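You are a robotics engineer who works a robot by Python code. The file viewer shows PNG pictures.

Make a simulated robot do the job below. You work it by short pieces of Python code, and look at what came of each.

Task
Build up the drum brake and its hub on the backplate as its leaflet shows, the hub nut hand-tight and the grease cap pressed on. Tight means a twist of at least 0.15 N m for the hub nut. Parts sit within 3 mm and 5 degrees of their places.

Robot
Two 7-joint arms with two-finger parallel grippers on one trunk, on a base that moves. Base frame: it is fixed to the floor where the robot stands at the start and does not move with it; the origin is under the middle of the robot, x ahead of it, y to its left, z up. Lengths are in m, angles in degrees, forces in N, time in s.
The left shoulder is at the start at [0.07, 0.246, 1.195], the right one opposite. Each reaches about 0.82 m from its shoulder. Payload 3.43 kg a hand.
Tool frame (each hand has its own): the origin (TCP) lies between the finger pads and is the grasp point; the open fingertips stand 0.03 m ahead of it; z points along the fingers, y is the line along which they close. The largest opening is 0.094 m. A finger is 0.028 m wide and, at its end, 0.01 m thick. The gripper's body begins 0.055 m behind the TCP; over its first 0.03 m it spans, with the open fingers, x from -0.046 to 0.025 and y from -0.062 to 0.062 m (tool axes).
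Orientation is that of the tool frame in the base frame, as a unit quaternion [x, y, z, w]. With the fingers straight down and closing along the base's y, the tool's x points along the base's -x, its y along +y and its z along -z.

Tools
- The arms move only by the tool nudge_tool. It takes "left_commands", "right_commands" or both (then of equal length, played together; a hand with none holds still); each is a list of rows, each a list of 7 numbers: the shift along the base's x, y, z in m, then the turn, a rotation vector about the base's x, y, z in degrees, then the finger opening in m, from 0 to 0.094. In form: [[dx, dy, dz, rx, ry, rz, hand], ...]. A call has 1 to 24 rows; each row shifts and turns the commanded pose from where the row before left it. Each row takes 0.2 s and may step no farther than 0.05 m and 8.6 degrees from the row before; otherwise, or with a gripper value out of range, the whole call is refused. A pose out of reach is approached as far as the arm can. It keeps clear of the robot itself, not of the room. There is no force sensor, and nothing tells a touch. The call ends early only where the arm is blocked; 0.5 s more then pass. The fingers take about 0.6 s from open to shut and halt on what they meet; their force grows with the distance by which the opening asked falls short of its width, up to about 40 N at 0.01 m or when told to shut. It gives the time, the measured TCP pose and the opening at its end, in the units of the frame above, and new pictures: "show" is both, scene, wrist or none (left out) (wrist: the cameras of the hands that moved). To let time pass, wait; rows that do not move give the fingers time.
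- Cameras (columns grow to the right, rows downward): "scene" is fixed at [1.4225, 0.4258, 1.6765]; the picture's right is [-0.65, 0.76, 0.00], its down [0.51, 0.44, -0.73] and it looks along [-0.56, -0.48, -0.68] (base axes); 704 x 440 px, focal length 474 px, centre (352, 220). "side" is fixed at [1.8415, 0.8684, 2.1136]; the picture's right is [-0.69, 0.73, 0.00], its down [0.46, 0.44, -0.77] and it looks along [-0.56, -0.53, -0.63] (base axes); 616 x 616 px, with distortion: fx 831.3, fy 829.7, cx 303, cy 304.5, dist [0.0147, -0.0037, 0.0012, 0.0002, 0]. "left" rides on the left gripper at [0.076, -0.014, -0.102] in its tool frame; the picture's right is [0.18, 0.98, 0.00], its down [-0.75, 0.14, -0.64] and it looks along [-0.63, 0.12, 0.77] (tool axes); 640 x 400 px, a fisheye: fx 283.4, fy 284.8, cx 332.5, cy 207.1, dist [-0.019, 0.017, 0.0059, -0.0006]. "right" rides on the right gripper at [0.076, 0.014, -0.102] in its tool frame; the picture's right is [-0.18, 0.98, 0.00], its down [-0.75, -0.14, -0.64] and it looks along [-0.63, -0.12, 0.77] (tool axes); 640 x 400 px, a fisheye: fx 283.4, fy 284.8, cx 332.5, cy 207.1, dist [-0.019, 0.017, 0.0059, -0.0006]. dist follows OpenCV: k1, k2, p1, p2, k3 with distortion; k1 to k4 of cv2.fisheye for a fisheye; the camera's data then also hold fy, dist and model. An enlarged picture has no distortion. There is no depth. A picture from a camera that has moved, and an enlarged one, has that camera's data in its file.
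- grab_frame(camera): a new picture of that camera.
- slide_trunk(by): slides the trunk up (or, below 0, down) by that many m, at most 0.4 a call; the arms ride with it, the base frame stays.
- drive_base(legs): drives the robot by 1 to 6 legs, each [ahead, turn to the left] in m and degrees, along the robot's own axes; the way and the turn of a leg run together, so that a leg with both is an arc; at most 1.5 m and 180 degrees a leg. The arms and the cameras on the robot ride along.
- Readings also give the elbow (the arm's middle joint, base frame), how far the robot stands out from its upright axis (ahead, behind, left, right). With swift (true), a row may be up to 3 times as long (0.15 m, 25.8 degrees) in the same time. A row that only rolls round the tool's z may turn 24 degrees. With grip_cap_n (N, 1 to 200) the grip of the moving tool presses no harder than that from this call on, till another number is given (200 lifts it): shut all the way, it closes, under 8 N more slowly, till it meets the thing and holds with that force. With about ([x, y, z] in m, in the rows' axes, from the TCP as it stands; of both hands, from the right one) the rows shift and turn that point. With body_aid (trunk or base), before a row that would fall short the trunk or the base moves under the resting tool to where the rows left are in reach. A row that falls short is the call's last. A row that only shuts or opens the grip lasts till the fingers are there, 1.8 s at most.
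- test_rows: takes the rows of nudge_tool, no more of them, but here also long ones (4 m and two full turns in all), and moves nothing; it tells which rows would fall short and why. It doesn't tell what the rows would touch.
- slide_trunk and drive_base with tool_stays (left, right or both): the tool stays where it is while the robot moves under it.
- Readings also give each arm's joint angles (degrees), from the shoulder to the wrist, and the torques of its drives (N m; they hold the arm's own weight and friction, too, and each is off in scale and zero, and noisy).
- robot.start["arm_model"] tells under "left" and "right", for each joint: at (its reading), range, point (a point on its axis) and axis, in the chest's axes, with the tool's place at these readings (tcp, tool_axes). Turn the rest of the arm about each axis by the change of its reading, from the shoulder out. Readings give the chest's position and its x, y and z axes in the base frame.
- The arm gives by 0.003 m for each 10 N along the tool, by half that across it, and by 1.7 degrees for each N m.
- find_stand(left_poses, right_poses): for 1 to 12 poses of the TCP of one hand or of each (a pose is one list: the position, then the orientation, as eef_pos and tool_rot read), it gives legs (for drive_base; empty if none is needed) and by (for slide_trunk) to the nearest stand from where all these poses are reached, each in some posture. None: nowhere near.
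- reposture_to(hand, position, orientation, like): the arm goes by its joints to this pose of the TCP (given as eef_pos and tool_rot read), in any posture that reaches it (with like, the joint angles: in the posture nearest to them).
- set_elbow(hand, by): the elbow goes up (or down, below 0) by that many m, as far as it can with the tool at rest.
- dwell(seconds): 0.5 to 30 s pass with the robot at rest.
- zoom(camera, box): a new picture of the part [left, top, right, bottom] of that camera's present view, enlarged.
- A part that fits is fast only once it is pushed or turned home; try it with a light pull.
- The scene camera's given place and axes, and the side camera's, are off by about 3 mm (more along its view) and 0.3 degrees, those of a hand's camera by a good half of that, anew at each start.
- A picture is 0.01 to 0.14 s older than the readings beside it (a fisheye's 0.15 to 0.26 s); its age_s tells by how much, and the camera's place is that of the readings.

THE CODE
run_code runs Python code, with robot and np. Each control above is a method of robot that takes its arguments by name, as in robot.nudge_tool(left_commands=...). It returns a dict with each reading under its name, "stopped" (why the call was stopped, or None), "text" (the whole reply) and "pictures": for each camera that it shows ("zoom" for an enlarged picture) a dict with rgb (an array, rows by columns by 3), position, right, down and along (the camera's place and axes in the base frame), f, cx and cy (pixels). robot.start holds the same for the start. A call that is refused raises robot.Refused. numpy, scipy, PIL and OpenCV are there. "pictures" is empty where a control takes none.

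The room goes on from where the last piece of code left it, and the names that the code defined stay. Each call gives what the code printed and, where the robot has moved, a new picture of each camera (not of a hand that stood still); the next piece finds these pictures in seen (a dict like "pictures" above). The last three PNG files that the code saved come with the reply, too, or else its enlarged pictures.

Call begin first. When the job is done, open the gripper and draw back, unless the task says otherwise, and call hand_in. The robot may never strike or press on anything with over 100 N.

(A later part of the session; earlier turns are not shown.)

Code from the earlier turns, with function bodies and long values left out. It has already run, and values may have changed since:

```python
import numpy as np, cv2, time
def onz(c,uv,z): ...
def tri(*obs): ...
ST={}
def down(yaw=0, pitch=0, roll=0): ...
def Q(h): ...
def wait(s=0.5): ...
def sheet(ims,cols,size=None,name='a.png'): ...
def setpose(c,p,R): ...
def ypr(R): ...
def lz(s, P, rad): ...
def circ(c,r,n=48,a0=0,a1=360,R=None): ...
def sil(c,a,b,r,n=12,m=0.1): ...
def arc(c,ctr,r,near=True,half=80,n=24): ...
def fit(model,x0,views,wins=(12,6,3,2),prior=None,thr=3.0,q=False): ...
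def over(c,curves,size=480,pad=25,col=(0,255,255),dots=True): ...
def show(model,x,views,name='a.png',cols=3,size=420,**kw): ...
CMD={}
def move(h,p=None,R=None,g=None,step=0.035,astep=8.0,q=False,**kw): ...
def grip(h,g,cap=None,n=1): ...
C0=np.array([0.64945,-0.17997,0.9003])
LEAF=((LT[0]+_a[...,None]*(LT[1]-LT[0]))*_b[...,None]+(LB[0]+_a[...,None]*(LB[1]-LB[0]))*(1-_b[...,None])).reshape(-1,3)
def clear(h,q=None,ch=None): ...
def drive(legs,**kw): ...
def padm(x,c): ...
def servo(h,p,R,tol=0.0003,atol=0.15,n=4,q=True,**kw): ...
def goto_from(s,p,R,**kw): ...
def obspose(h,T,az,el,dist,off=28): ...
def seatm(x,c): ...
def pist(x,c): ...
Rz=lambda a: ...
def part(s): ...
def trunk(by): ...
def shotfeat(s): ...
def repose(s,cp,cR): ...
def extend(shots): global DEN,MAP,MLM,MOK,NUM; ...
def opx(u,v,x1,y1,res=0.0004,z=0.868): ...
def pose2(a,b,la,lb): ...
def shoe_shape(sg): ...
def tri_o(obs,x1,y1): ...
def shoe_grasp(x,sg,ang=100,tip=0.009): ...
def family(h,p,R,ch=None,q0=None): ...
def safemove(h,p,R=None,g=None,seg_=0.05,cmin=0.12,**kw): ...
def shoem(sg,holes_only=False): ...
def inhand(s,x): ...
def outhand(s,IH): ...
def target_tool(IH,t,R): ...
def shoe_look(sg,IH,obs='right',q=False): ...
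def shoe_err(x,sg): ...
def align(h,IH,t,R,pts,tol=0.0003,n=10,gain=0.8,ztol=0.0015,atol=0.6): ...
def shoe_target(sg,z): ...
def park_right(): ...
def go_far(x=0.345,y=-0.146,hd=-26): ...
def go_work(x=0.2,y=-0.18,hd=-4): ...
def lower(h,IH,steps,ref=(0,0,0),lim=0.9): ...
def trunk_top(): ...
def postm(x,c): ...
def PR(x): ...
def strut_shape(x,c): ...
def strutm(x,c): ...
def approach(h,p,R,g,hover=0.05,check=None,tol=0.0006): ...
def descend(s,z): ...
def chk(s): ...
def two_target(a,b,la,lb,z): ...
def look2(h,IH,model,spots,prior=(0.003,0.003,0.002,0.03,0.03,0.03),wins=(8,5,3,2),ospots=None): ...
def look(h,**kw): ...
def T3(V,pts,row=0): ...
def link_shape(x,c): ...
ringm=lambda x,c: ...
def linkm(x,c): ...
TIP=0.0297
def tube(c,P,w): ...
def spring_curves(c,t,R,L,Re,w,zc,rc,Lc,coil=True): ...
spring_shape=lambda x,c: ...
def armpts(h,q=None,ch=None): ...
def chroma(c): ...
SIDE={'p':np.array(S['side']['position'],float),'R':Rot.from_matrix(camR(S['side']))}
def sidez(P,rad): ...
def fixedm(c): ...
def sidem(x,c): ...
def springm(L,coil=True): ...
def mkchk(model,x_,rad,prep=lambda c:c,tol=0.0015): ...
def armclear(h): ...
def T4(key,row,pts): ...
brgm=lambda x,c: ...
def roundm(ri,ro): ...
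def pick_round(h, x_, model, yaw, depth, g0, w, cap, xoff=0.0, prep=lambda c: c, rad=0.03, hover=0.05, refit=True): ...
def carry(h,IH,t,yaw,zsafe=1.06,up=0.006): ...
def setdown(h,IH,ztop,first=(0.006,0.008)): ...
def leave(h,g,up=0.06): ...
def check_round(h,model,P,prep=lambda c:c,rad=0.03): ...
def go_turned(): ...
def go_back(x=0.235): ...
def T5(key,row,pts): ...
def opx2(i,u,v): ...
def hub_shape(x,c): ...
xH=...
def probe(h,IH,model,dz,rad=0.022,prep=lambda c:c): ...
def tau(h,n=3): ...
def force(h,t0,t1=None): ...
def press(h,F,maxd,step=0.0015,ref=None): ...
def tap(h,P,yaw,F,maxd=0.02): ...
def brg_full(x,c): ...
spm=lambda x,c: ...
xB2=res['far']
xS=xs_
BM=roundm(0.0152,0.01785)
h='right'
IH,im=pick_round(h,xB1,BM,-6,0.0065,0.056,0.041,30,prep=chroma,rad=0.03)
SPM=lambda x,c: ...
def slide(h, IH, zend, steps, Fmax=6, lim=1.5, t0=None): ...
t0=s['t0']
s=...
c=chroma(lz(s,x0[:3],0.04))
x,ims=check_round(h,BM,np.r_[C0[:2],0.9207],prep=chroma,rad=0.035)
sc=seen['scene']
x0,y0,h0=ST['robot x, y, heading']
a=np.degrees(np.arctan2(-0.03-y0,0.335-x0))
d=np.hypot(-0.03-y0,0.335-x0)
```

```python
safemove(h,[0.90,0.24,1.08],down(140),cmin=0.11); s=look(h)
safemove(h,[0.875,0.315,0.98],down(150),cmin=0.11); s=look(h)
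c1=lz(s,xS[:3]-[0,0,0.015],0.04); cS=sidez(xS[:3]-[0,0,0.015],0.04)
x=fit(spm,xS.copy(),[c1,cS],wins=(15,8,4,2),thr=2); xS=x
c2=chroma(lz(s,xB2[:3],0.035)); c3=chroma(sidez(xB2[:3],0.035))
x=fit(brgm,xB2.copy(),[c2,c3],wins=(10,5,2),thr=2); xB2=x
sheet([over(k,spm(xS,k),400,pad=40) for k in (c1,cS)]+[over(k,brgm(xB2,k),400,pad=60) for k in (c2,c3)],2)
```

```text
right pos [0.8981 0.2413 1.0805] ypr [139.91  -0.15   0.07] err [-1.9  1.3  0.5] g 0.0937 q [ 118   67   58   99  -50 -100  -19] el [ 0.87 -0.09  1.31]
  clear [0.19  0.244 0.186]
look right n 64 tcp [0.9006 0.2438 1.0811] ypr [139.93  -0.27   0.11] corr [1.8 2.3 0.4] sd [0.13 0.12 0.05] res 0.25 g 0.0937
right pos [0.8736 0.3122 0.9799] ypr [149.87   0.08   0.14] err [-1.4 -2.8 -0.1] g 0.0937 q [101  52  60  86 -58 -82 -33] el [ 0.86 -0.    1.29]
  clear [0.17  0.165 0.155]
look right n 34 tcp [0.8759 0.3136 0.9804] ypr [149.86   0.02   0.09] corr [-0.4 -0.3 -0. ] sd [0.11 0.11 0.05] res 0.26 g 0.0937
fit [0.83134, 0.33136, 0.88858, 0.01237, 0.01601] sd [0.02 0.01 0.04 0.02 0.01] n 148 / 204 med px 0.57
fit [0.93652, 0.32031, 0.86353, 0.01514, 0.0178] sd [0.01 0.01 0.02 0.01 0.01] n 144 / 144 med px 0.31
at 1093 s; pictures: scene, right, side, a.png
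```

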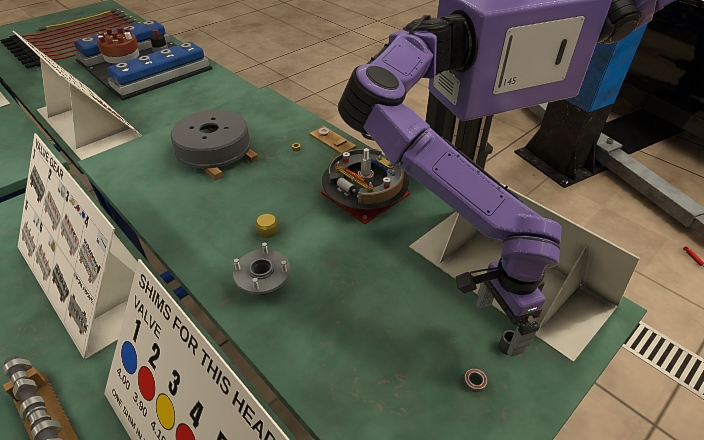

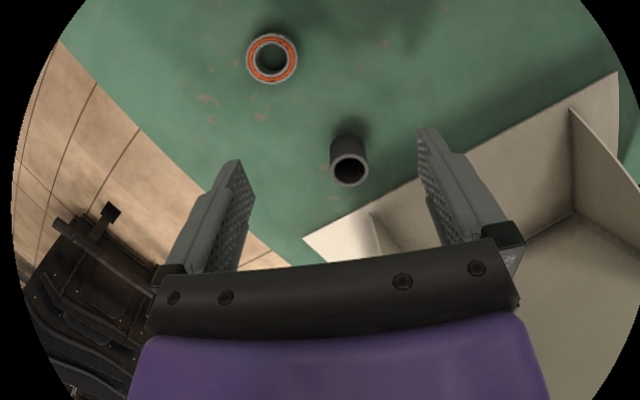

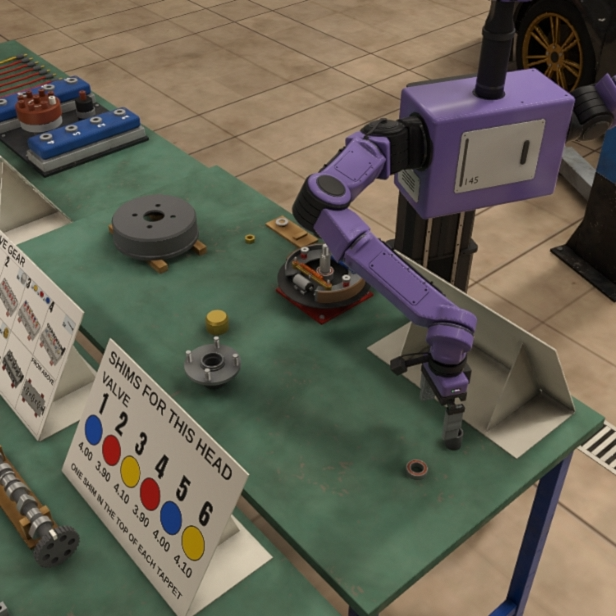

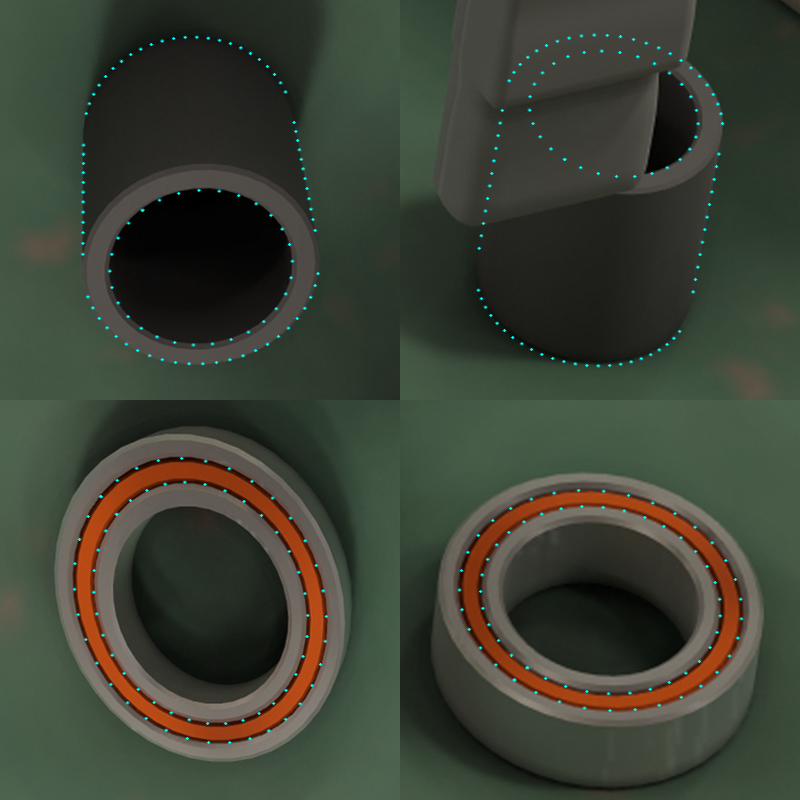

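```python
sd_=setpose(seen['side'],SIDE['p'],SIDE['R'])
Pc=tri((seen['scene'],(468,120)),(sd_,(423,218))); print('corner',Pc)
Pc=Pc[0] if isinstance(Pc,tuple) else Pc
print('to leaflet',[np.min(np.linalg.norm(LEAF-(np.array(Pc)-[0,0,dz]),axis=1)).round(3) for dz in (0,0.03)])
assert np.min(np.linalg.norm(LEAF-(np.array(Pc)-[0,0,0.03]),axis=1))>0.03
LS=0.0383
def SM(x,c):
    R=PR(x); b=x[:3]+R.apply([0,0,-LS+0.0005]); a=x[:3]+R.apply([0,0,-0.0005])
    return [circ(a,0.0124,30,R=R),arc(c,a,0.016,False,80),arc(c,b,0.016,True,60)]+sil(c,b,a,0.016)
xS0=xS[:3]+[0,0,0.0003]
IH,im=pick_round(h,xS0,SM,150,0.018,0.046,0.032,30,rad=0.045)
print(IH[0],IH[1].as_rotvec(degrees=True),clear(h)); sheet([im],1)
```

```text
corner (array([0.5677, 0.0249, 1.1295]), array([0.0035, 0.0035]))
to leaflet [np.float64(0.107), np.float64(0.093)]
right pos [0.8299 0.3284 0.9492] ypr [149.98   0.08   0.14] err [-1.4 -3.  -1.4] g 0.0458 q [ 97  46  60  87 -62 -78 -28] el [0.86 0.02 1.27]
look right n 21 tcp [0.8321 0.3304 0.951 ] ypr [149.97   0.03   0.02] corr [ 0.4  0.1 -0.5] sd [0.15 0.16 0.07] res 0.33 g 0.0458
  part shift [ 0.08  0.14 -0.3  70.84  2.    1.33]
  edge share 1.00
  servo n 18 err mm [ 0.97 -0.36  0.27] deg [ 0.01 -0.08  0.05]
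  servo n 18 err mm [0.78 0.03 1.83] deg [-0.27  0.19 -0.38]
  servo n 18 err mm [-0.95 -0.25 -0.02] deg [ 0.09 -0.19  0.12]
  servo n 18 err mm [ 0.39 -0.54  0.08] deg [ 0.11 -0.22  0.11]
  part shift [  0.11   0.25  -0.44 -78.9    1.61   1.37]
  edge share 0.99
  grasp err [ 0.43 -0.12 -0.75]
right grip 0.037
right grip 0.0312
look right n 16 tcp [0.8302 0.3317 0.9205] ypr [149.88  -0.04  -0.3 ] corr [ 0.6  0.1 -1.2] sd [0.15 0.14 0.07] res 0.27 g 0.0311
fit [0.83187, 0.33019, 0.90779, -0.00018, 0.01753, 0.00757] sd [0.05 0.05 0.09 1.   1.23 1.09] n 84 / 102 med px 0.36
  in-hand shift [ 1.19 -1.28 -0.22  0.   11.68 14.76]
[0.0021 0.0005 0.0127] [-173.2639   46.5951   -1.2545] [0.152 0.107 0.107]
at 1106 s; pictures: scene, right, side, a.png
```

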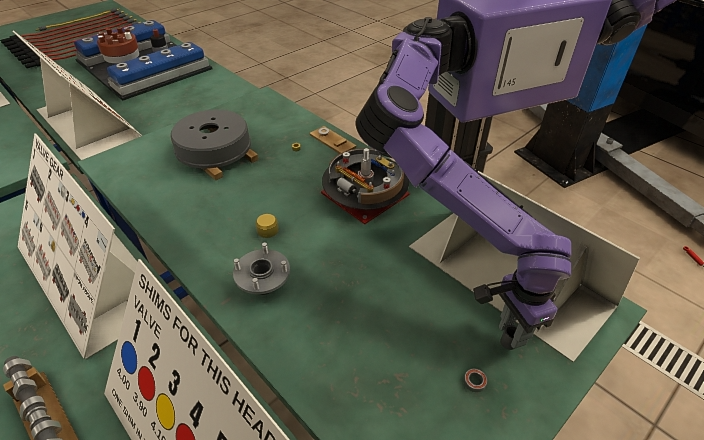

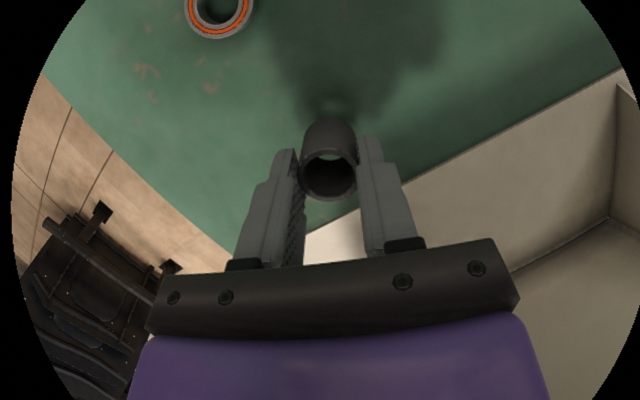

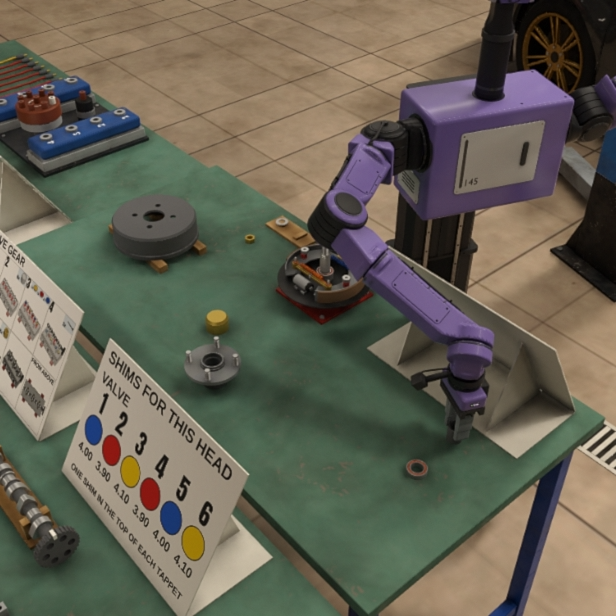

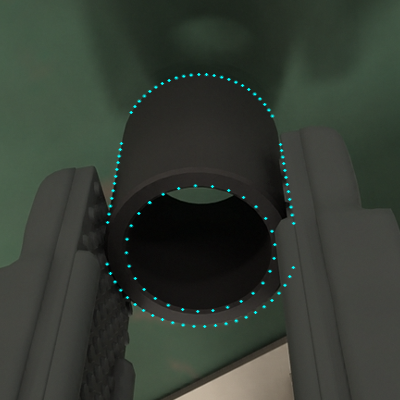

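```python
safemove(h,[0.88,0.28,1.0],down(150),cmin=0.10); safemove(h,[0.92,0.16,1.03],down(140),cmin=0.10)
s=look(h); x0=outhand(s,IH)
def bright(c,k=2.2):
    c['rgb']=(255*(c['rgb']/255.)**(1/k)).astype(np.uint8); c.pop('sm',None); return c
V=[bright(lz(s,x0[:3]-[0,0,0.015],0.04)),bright(sidez(x0[:3]-[0,0,0.015],0.04))]
x=fit(SM,x0,V,wins=(10,6,4,2),prior=[0.002,0.002,0.001,0.001,0.03,0.03],thr=2); print((x-x0)*1000, inhand(s,x)[0], np.degrees(x[4:]), ypr(s['R']))
sheet([over(k,SM(x,k),560,pad=40) for k in V],2)
```

```text
right pos [0.8786 0.2784 1.    ] ypr [149.87   0.22   0.06] err [-1.4 -1.6  0. ] g 0.0311 q [106  59  58  94 -58 -86 -31] el [ 0.87 -0.04  1.29]
  clear [0.175 0.18  0.163]
right pos [0.9205 0.1602 1.031 ] ypr [140.38   0.21   0.44] err [0.5 0.2 1. ] g 0.0311 q [118  84  55 108 -59 -99 -25] el [ 0.86 -0.17  1.27]
  clear [0.19  0.244 0.219]
look right n 72 tcp [0.9229 0.1607 1.0318] ypr [140.37   0.25   0.39] corr [ 0.2 -1.   1.3] sd [0.09 0.08 0.04] res 0.30 g 0.0311
fit [0.92365, 0.15999, 1.01758, -0.16627, -0.00204, 0.01365] sd [0.02 0.02 0.02 1.   0.75 0.58] n 144 / 204 med px 0.34
[ -0.4685   1.0486  -1.5883   0.0051 -14.4986  -2.5619] [ 0.0011 -0.      0.0143] [-0.1166  0.782 ] [140.37   0.25   0.39]
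at 1112 s; pictures: scene, right, side, a.png
```

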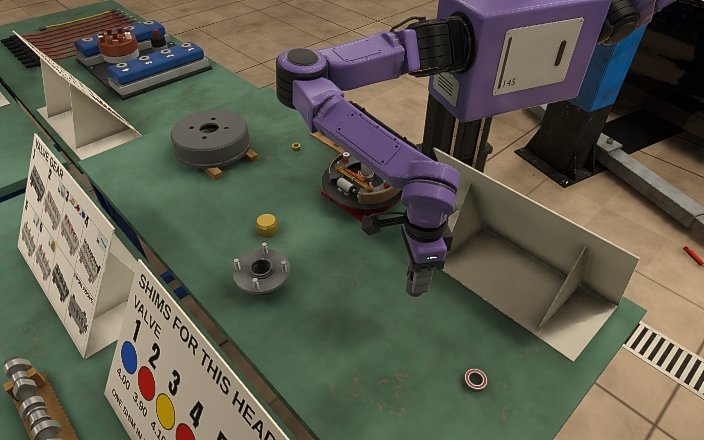

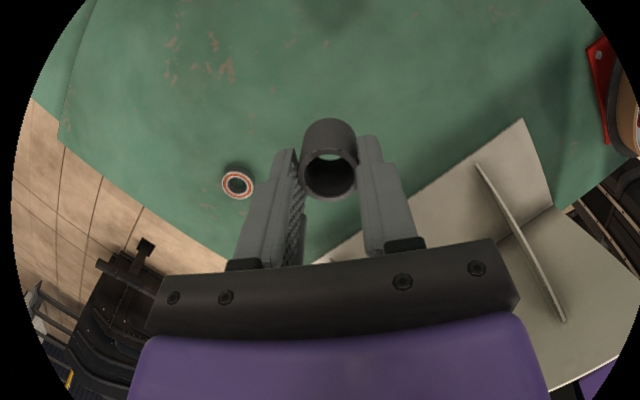

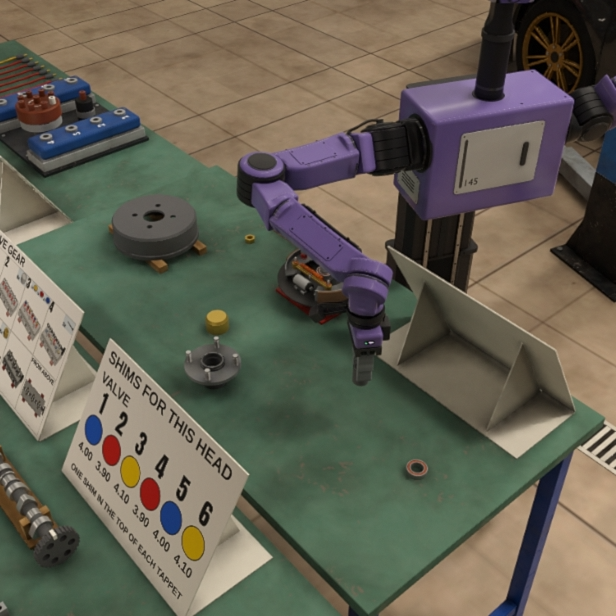

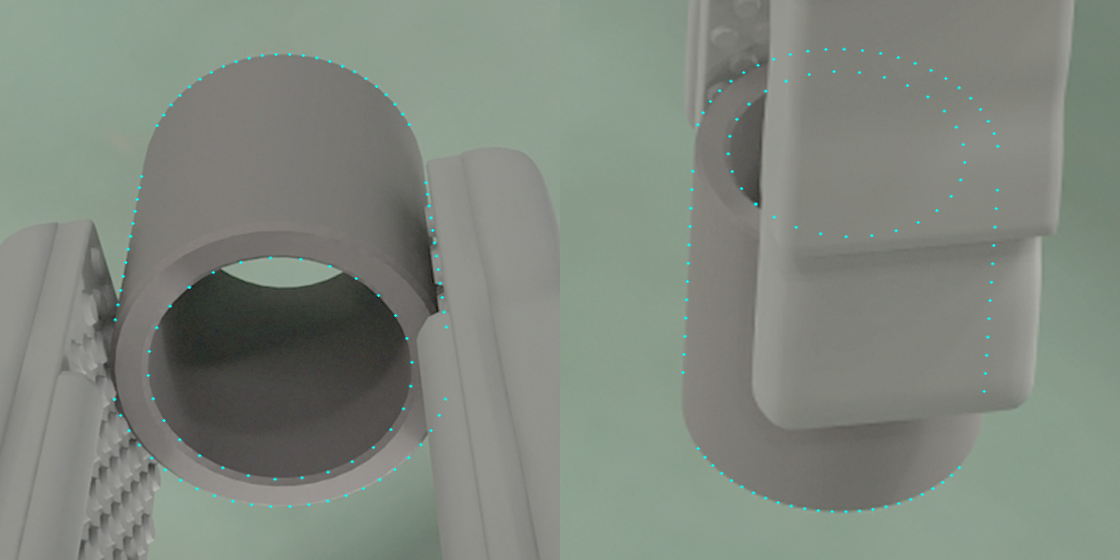

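```python
IH=inhand(s,x)
def to_work(x=0.238,y=-0.181,hd=-4.5):
    x0,y0,h0=ST['robot x, y, heading']; a=np.degrees(np.arctan2(y0-y,x0-x)); d=np.hypot(x-x0,y-y0)
    drive([[0,a-h0],[-d,0],[0,hd-a]])
safemove(h,[0.87,0.12,1.19],down(128),cmin=0.10)
to_work(); print(ST['right_eef_pos'],Q(h))
move(h,[0.64,-0.36,1.13],down(30),q=True); s=look(h)
t=np.r_[C0[:2],0.9955+LS+0.004]
Rp=carry(h,IH,t,-6,zsafe=1.10,up=0.006)
s=align(h,IH,t,Rp,[0,0,-LS],tol=0.0006,atol=0.5)
x0=outhand(s,IH); V=[bright(lz(s,x0[:3]-[0,0,0.02],0.045),1.6),bright(sidez(x0[:3]-[0,0,0.025],0.05),1.6)]
x=fit(SM,x0,V,wins=(10,6,4,2),prior=[0.002,0.002,0.001,0.001,0.03,0.03],thr=2); print((x-x0)*1000, inhand(s,x)[0], np.degrees(x[4:]), ypr(s['R']))
sheet([over(k,SM(x,k)+SPM(C0,k),560,pad=40) for k in V],2)
```

```text
right pos [0.8658 0.1167 1.1871] ypr [127.94  -0.41  -0.2 ] err [-4.2 -3.3 -2.9] g 0.0311 q [ 134   92   68  120  -26 -141   19] el [ 0.85 -0.2   1.26]
  clear [0.194 0.272 0.183]
drive None [0.2326, -0.1841, -3.4] chest [0.2352, -0.184, 1.2573]
[0.5882, -0.6078, 1.1867] [ 133.5   91.7   68.   120.3  -25.7 -140.6   19.2]
look right n 48 tcp [ 0.6394 -0.3619  1.1299] ypr [29.92 -0.07 -0.  ] corr [-0.  -0.2  0.8] sd [0.25 0.24 0.11] res 0.24 g 0.0311
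right pos [ 0.6511 -0.1761  1.0995] ypr [-5.85 -0.1  -0.23] err [ 0.5  3.9 -0.5] g 0.0311 q [122  10  65 100 -37 -82 104] el [ 0.54 -0.47  1.4 ]
look right n 25 tcp [ 0.6513 -0.175   1.1005] ypr [-5.79 -0.27 -0.27] corr [0.8 1.1 0.3] sd [0.19 0.23 0.12] res 0.27 g 0.0311
  align n 43 max 1.81 [ 0.3   1.78 -6.25] [0.11 0.02 0.29]
  align n 44 max 0.87 [-0.1   0.87 -0.81] [0.08 0.   0.3 ]
  align n 44 max 0.75 [-0.4   0.63 -0.38] [0.09 0.03 0.31]
  align n 44 max 0.71 [-0.49  0.51  0.23] [0.06 0.02 0.29]
  align n 45 max 0.39 [-0.13 -0.37  0.48] [0.09 0.03 0.29]
fit [0.64967, -0.17966, 1.03701, -2.72605, -0.00306, -0.00114] sd [0.02 0.02 0.02 1.   0.84 0.8 ] n 143 / 204 med px 0.42
[ 0.117  -0.113  -0.3022  0.0004 -1.4899 -0.5512] [ 0.001  -0.0001  0.0146] [-0.1756 -0.0651] [-6.29 -0.24 -0.28]
at 1134 s; pictures: scene, right, left, side, a.png
```

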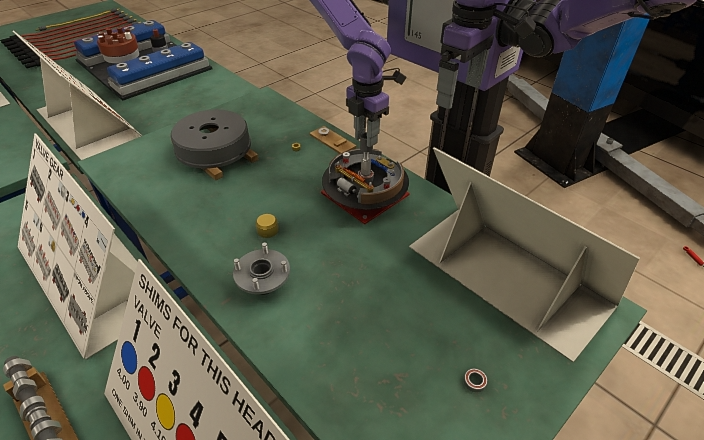

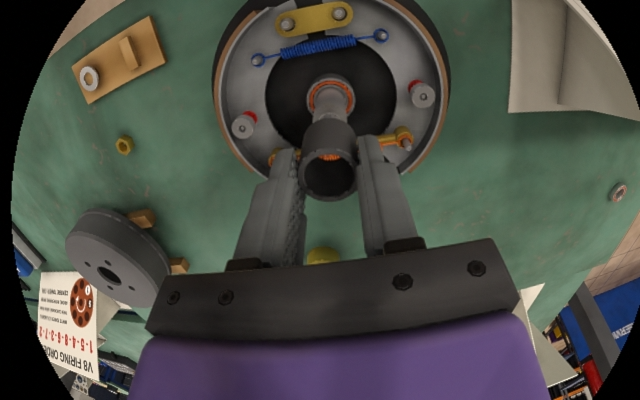

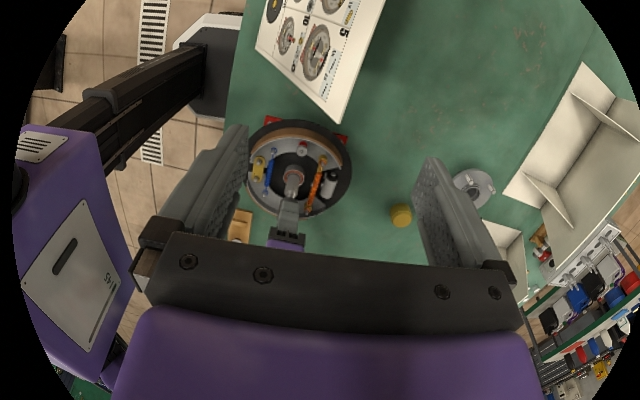

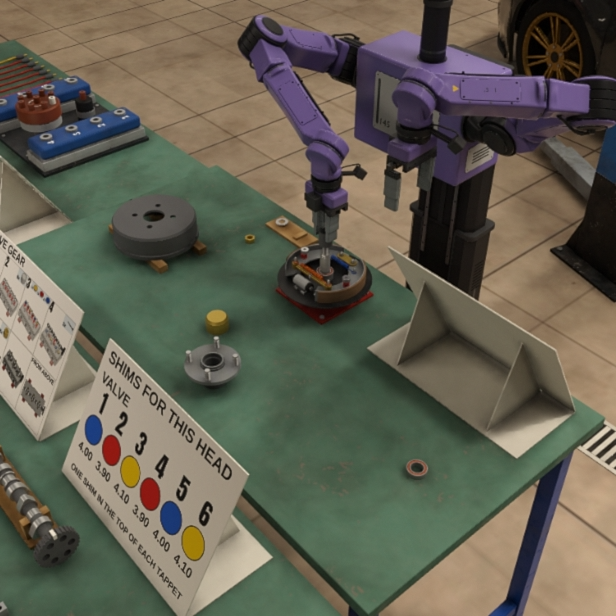

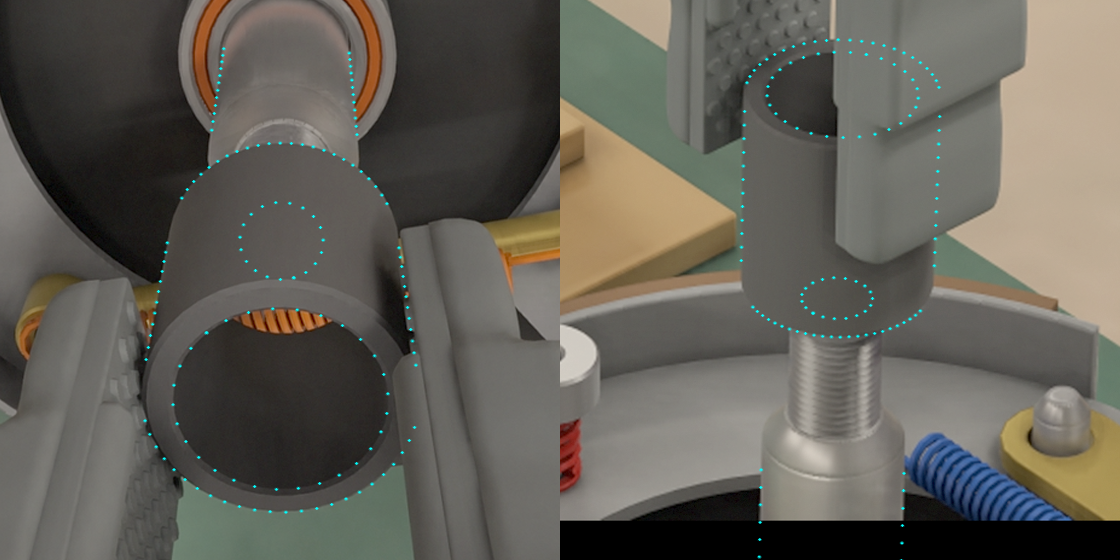

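```python
IH=inhand(s,x)
s=slide(h,IH,0.962,[0.012,0.012,0.004,0.003,0.003,0.004,0.008],Fmax=5)
if not s['contact']:
    s=slide(h,IH,0.955,[0.002,0.0015],Fmax=6,t0=s['t0'])
x0=outhand(s,IH); V=[bright(lz(s,x0[:3]-[0,0,0.02],0.045),1.6),bright(sidez(x0[:3]-[0,0,0.025],0.05),1.6)]
sheet([over(k,SM(x0,k),480,pad=60) for k in V],2)
```

```text
z 1.0257 xy [-0.    0.48] lag 0.6 F [ 0.9  1.4 -1.5] n 44
  z 1.0136 xy [-0.14 -0.  ] lag 0.5 F [ 0.2  1.1 -1. ] n 46
  z 1.0096 xy [0.   0.35] lag 0.6 F [ 0.2  0.6 -0.8] n 46
  z 1.0062 xy [0.18 0.53] lag 0.1 F [-0.3  0.2 -0. ] n 45
  z 1.0034 xy [-0.2   0.27] lag 0.3 F [-0.   0.2 -0.3] n 44
  z 0.9989 xy [-0.06  0.41] lag -0.2 F [ 0.2  0.6 -0.6] n 43
  z 0.9909 xy [0.08 0.54] lag -0.2 F [-0.   0.1 -0.1] n 40
  z 0.9832 xy [0.2  0.45] lag 0.2 F [ 0.4  0.8 -0.8] n 38
  z 0.9755 xy [0.15 0.4 ] lag 0.5 F [ 0.7  1.3 -1.4] n 37
  z 0.9673 xy [0.01 0.35] lag 0.2 F [ 0.7  1.2 -0.8] n 36
  z 0.9617 xy [0.08 0.33] lag -0.1 F [ 1.1  1.  -0.9] n 35
  z 0.9603 xy [0.05 0.36] lag 0.5 F [0.5 0.1 0.1] n 33
  z 0.9599 xy [-0.01  0.44] lag 1.7 F [-0.  -0.  -3.2] n 33
  z 0.9600 xy [-0.16  0.47] lag 3.3 F [ 0.7  0.7 -7.6] n 32
  contact
at 1154 s; pictures: scene, right, left, side, a.png
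```

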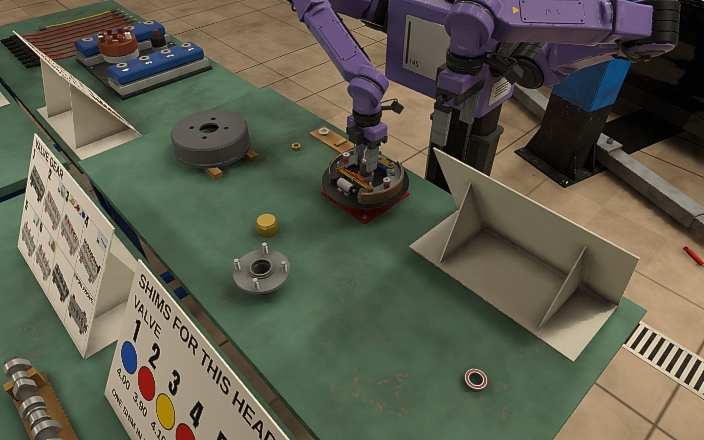

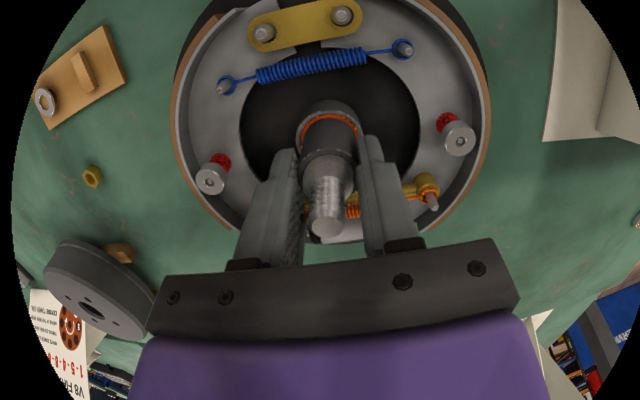

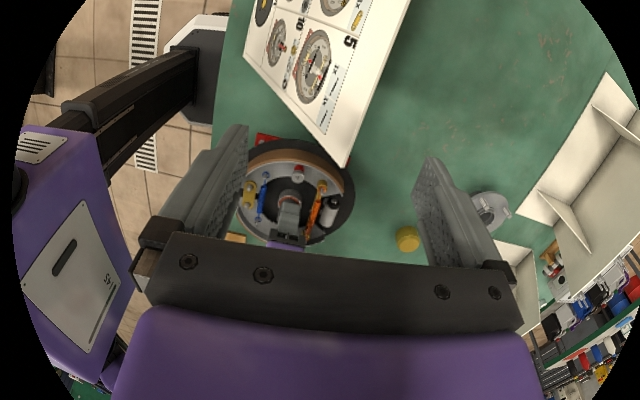

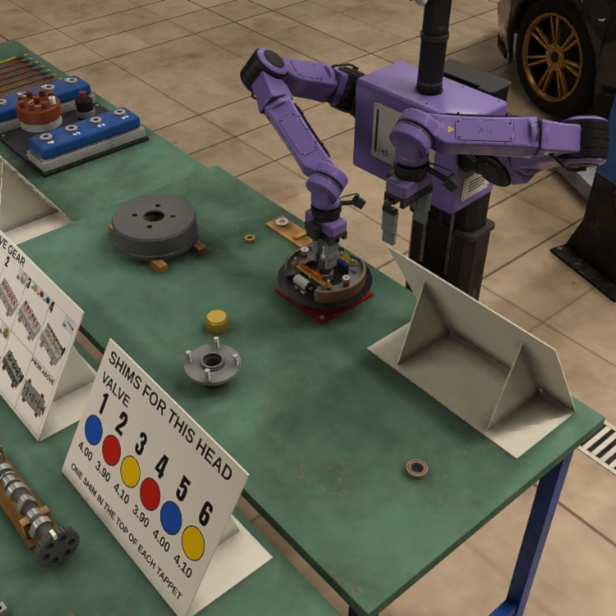

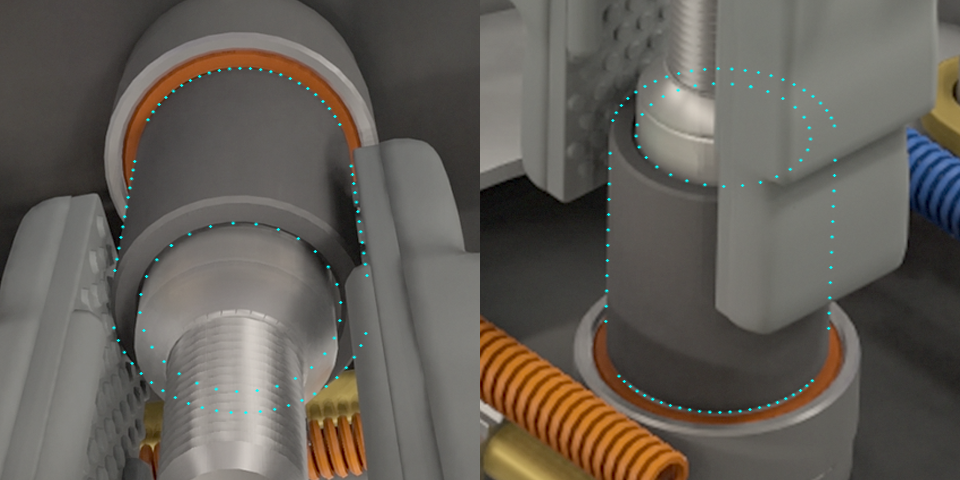

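```python
trunk(0.003); leave(h,0.042,up=0.04)
x,ims=check_round(h,SM,np.r_[C0[:2],0.9598],prep=lambda c:bright(c,1.6),rad=0.05)
go_turned(); print(ST['robot x, y, heading'],ST['right_eef_pos'])
p,R=obspose(h,[xH[0],xH[1],0.895],60,25,0.17); print(p,ypr(R)); family(h,p,R)
sheet(ims,2)
```

```text
right grip 0.042
right grip 0.0938
look right n 19 tcp [ 0.6483 -0.179   1.0922] ypr [-6.3  -0.24 -0.27] corr [-0.5  0.4  0.3] sd [0.22 0.24 0.12] res 0.24 g 0.0938
fit [0.64928, -0.17954, 0.95971, -0.0, 0.00267, -0.01192] sd [0.03 0.02 0.03 1.   0.91 0.88] n 165 / 204 med px 0.44
  off [-0.17  0.43 -0.09] tilt [ 0.2 -0.7]
drive None [0.3473, -0.1889, 44.4] chest [0.3489, -0.1907, 1.2599]
[0.3473, -0.1889, 44.4] [0.8425, -0.0606, 1.159]
[ 1.0344 -0.1859  0.9328] [60. 37.  0.]
  m 0 [  4.  90. 147. 100. -82. -30.  -2.] [ 0.79 -0.51  1.24] [0.383 0.421 0.419]
  m 3 [  8.  90. 144. 100. -82. -29.  -2.] [ 0.79 -0.51  1.24] [0.383 0.421 0.419]
  m 14 [ 18.  90. 133. 100. -82. -29.  -2.] [ 0.79 -0.51  1.24] [0.383 0.421 0.419]
  m 26 [ 31.  90. 121. 100. -82. -29.  -2.] [ 0.79 -0.51  1.24] [0.383 0.421 0.419]
  m 44 [ 58.  90.  93. 100. -82. -29.  -2.] [ 0.79 -0.51  1.24] [0.383 0.421 0.419]
  m 44 [ 68.  90.  83. 100. -82. -29.  -2.] [ 0.79 -0.51  1.24] [0.383 0.421 0.419]
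  m 44 [ 86.  90.  65. 100. -82. -29.  -2.] [ 0.79 -0.51  1.24] [0.383 0.421 0.419]
  m 44 [120.  90.  31. 100. -82. -29.  -2.] [ 0.79 -0.51  1.25] [0.383 0.421 0.419]
  m 24 [146.  87.   3. 100. -80. -26.  -3.] [ 0.79 -0.51  1.26] [0.383 0.421 0.419]
at 1168 s; pictures: scene, right, left, side, a.png
```

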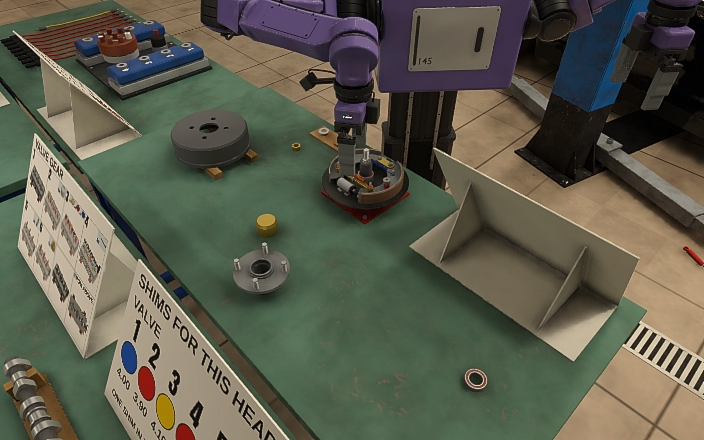

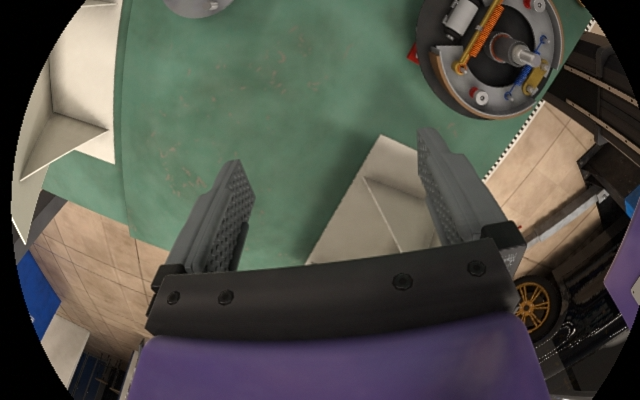

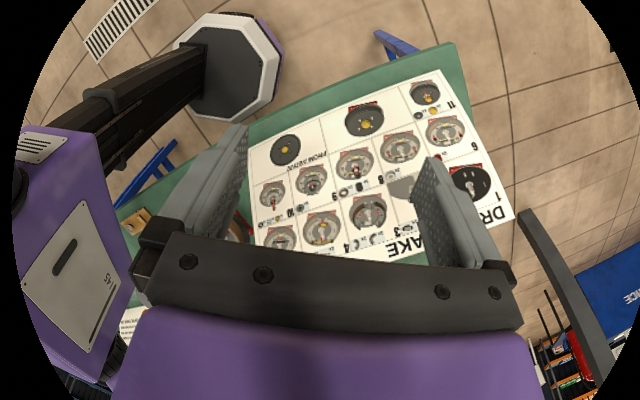

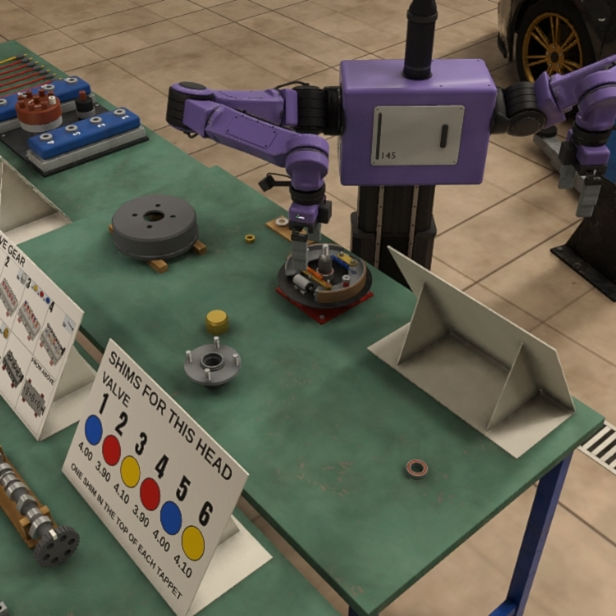

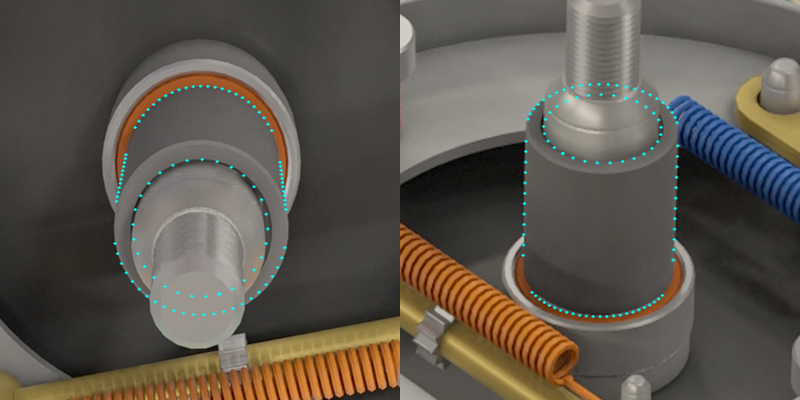

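```python
z1=robot.zoom(camera='left',box=[250,120,350,220])['pictures']['zoom']; z2=robot.zoom(camera='left',box=[335,60,455,180])['pictures']['zoom']
sheet([np.rot90(z1['rgb'],2),np.rot90(z2['rgb'],2)],2,(640,640),name='b.png')
move(h,[0.95,-0.16,1.06],down(82),q=True); move(h,[1.025,-0.21,0.985],down(82)); s=look(h)
c1=lz(s,np.array([xH[0],xH[1],0.895]),0.07); c2=sidez(np.array([xH[0],xH[1],0.895]),0.07)
print(xH); sheet([c1,c2],2,(640,640))
```

```text
right pos [ 1.023  -0.2118  0.9859] ypr [81.81 -0.16 -0.01] err [-2.  -1.8  0.9] g 0.0938 q [113  79  51  93 -62 -87   0] el [ 0.82 -0.46  1.27]
look right n 18 tcp [ 1.0248 -0.2129  0.9859] ypr [81.88 -0.17 -0.09] corr [ 1.2 -0.6  0.1] sd [0.14 0.16 0.11] res 0.30 g 0.0938
[ 1.0368 -0.1505  0.9118  0.021   0.0241  0.9029  0.0601  0.9068  0.0273  0.9011  0.0168  0.0502  2.2223  0.9289  0.005 ]
at 1172 s; pictures: scene, right, side, b.png, a.png
```

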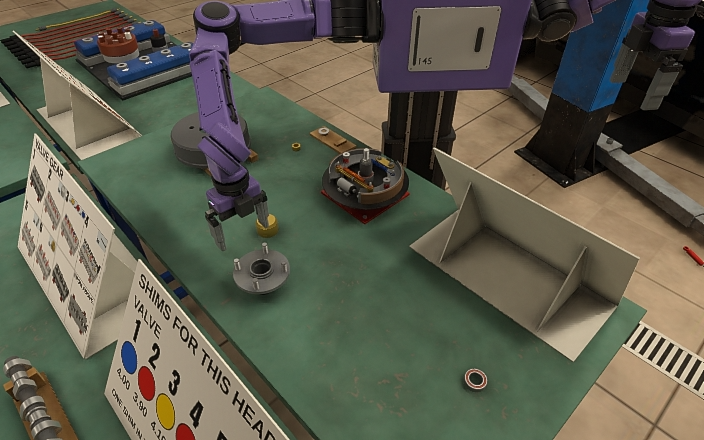

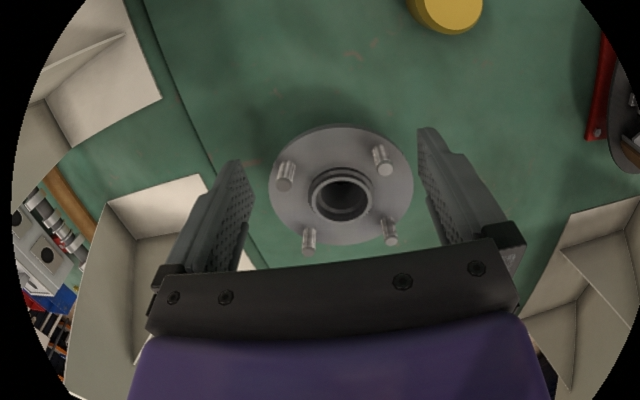

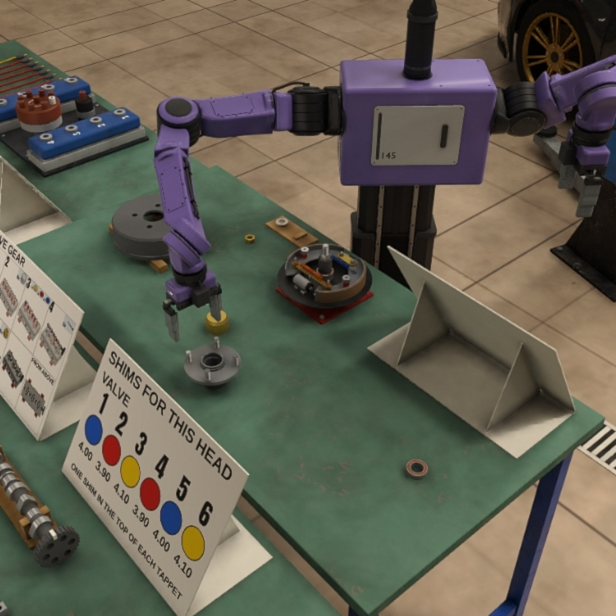

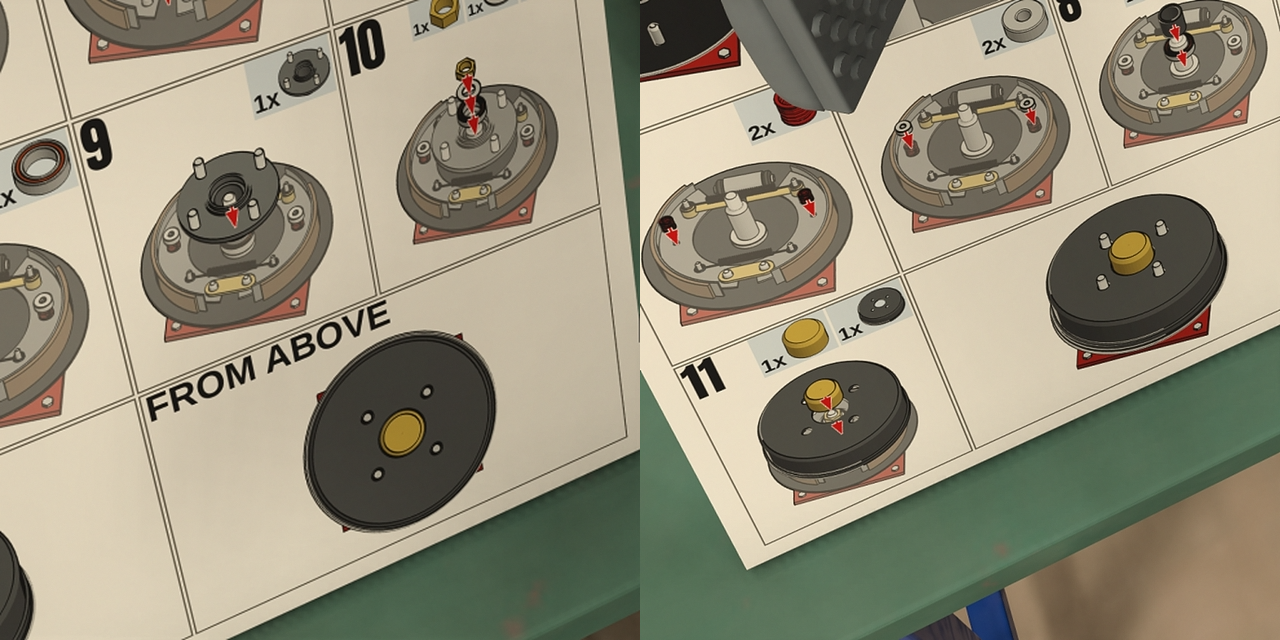

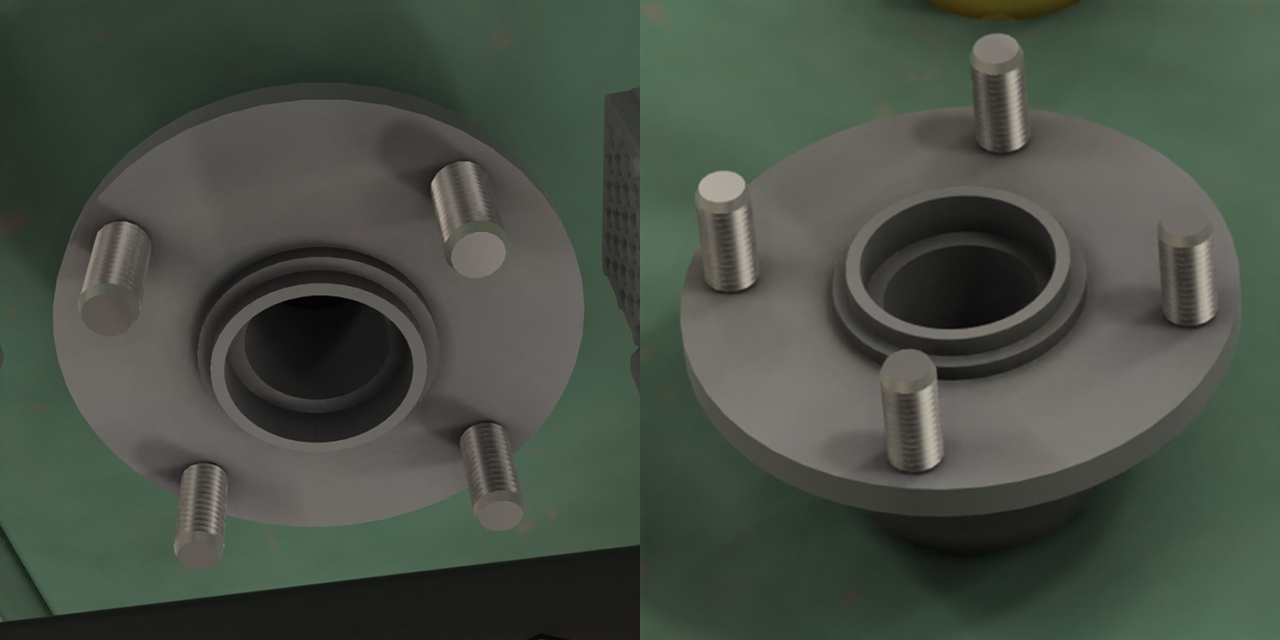

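```python
def HM(x,c):
    R=PR(x); f=lambda v:x[:3]+R.apply(v)
    return [circ(x[:3],0.021,30,R=R),circ(x[:3],0.02405,36,R=R),circ(f([0,0,-0.009]),0.0601,60,R=R)]+[circ(f([0.0502*np.cos(i*np.pi/2),0.0502*np.sin(i*np.pi/2),0.01705]),0.005,12,R=R) for i in range(4)]
xh=fit(HM,np.r_[xH[:3],xH[12],0,0],[c1,c2],wins=(10,6,3,2),prior=[0.002,0.002,0.002,0.05,0.002,0.002],thr=2)
yawH=np.degrees(xh[3])-45; Rg=down(yawH); pg=xh[:3]+[0,0,TIP-0.0045]
def chkH(s):
    c=lz(s,xh[:3]-[0,0,0.005],0.07); x=fit(HM,xh,[c],wins=(10,5,2),prior=[1,1,0.0003,1,0.002,0.002],q=True,thr=2); print('  hub shift',((x-xh)*1000).round(2)); show(HM,x,[c],size=560); assert np.abs(x-xh)[:2].max()<0.0012
s=approach(h,pg,Rg,0.052,hover=0.05,check=chkH,tol=0.0005)
print(yawH,ypr(s['R']))
```

```text
fit [1.03673, -0.15032, 0.91168, 2.22248, 0.00056, 0.00063] sd [0.01 0.01 0.01 0.44 0.36 0.38] n 323 / 348 med px 0.15
right pos [ 1.0336 -0.1463  0.985 ] ypr [82.3  -0.24 -0.1 ] err [-3.1  4.  -1.9] g 0.0518 q [109  66  52  85 -56 -84   1] el [ 0.85 -0.4   1.28]
look right n 31 tcp [ 1.035  -0.1469  0.9845] ypr [82.34 -0.12 -0.13] corr [-0.  -0.3 -1.1] sd [0.11 0.14 0.1 ] res 0.36 g 0.0518
  hub shift [ 0.06 -0.17  0.19 -1.64 -0.68 -0.48]
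  servo n 28 err mm [-2.03 -0.26 -1.81] deg [-0.3  -0.19  0.06]
  servo n 28 err mm [ 0.41 -0.15 -0.45] deg [0.04 0.12 0.06]
  hub shift [ 0.05 -0.13  0.1   0.23 -1.02 -0.11]
82.33854374687539 [82.28 -0.02 -0.13]
at 1176 s; pictures: scene, right, side, a.png
```

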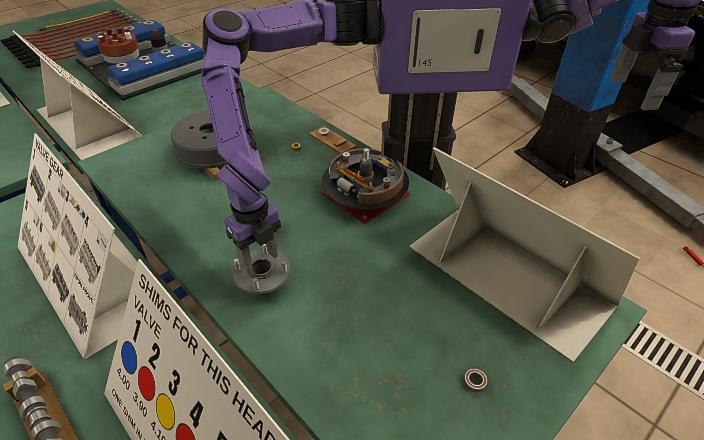

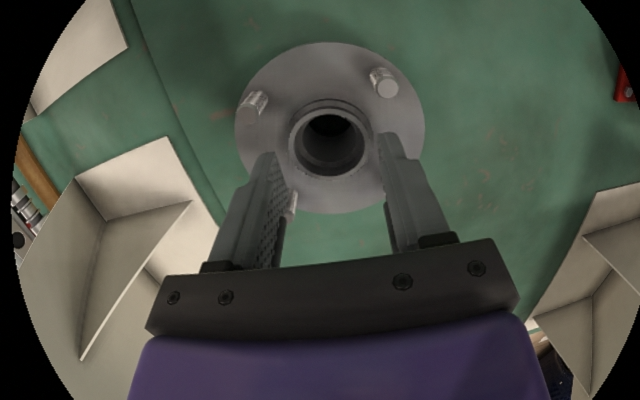

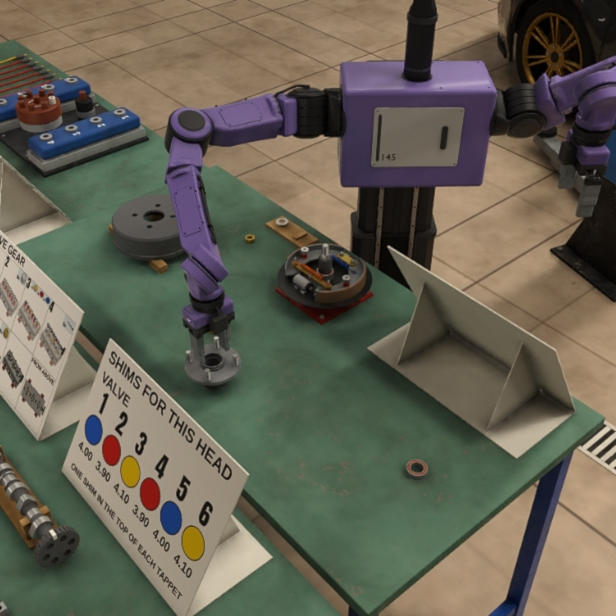

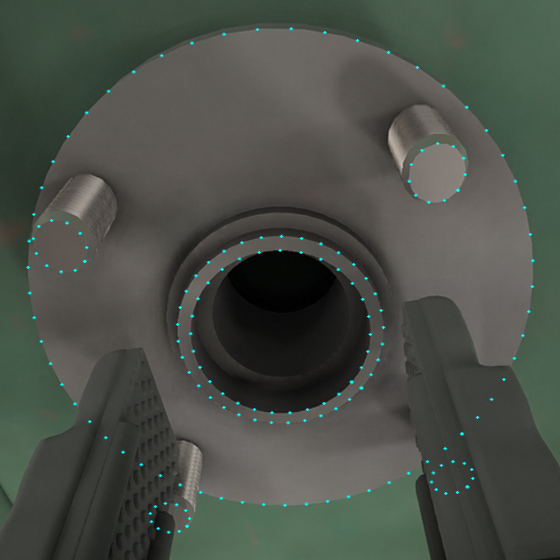

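```python
s=descend(s,pg[2]+0.0008); tH0=tau(h,3); print('tip above step',(s['p'][2]-TIP-0.9067)*1000,(s['p']-pg)[:2]*1000)
for i in range(5):
    trunk(-0.0007); s=look(h,q=True); f=force(h,tH0,tau(h,1)); print('tip above step %.2f'%((s['p'][2]-TIP-0.9067)*1000),f.round(1))
    if -f[2]>1.5: break
IH=inhand(s,xh); grip(h,0.0,cap=200); wait(0.5); print(force(h,tH0,tau(h,1)).round(1))
for d in (0.002,0.002,0.003,0.004):
    trunk(d); s=look(h,q=True); f=force(h,tH0,tau(h,1)); print('hand-borne rise %.2f'%((outhand(s,IH)[2]-xh[2])*1000),f.round(1),ST['right_grip_width'])
x0=outhand(s,IH); V=[lz(s,x0[:3]-[0,0,0.005],0.07),sidez(x0[:3]-[0,0,0.02],0.075)]
x=fit(HM,x0,V,wins=(10,6,3,2),prior=[0.002,0.002,0.003,0.03,0.03,0.03],thr=2); print(((x-x0)*1000).round(2),np.degrees(x[4:]))
sheet([over(k,HM(x,k),560,pad=60) for k in V],2)
```

```text
tip above step 1.4803880716387496 [-0.2985  0.2061]
tip above step 1.48 [-0.1 -0.2 -0.1]
tip above step 0.23 [ 0.  -0.7  0.3]
tip above step -0.18 [-1.2 -0.7 -1. ]
tip above step -0.14 [-1.3 -0.6 -1.3]
tip above step -0.08 [-0.5  0.5 -4.3]
right grip 0.048
[-0.2  0.  -3.8]
hand-borne rise 0.00 [ 1.2  0.6 -0.8] 0.048
hand-borne rise -0.11 [2.6 0.4 4.4] 0.048
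hand-borne rise 0.04 [ 0.3  0.5 10.7] 0.048
hand-borne rise 7.96 [ 0.3  0.3 10.9] 0.048
fit [1.03772, -0.15049, 0.91961, 2.22189, 0.00179, 0.0035] sd [0.01 0.01 0.02 0.61 0.51 0.56] n 255 / 348 med px 0.22
[-0.14 -0.1  -0.03 -1.15  1.23 -0.93] [0.1026 0.2007]
at 1198 s; pictures: scene, right, left, side, a.png
```

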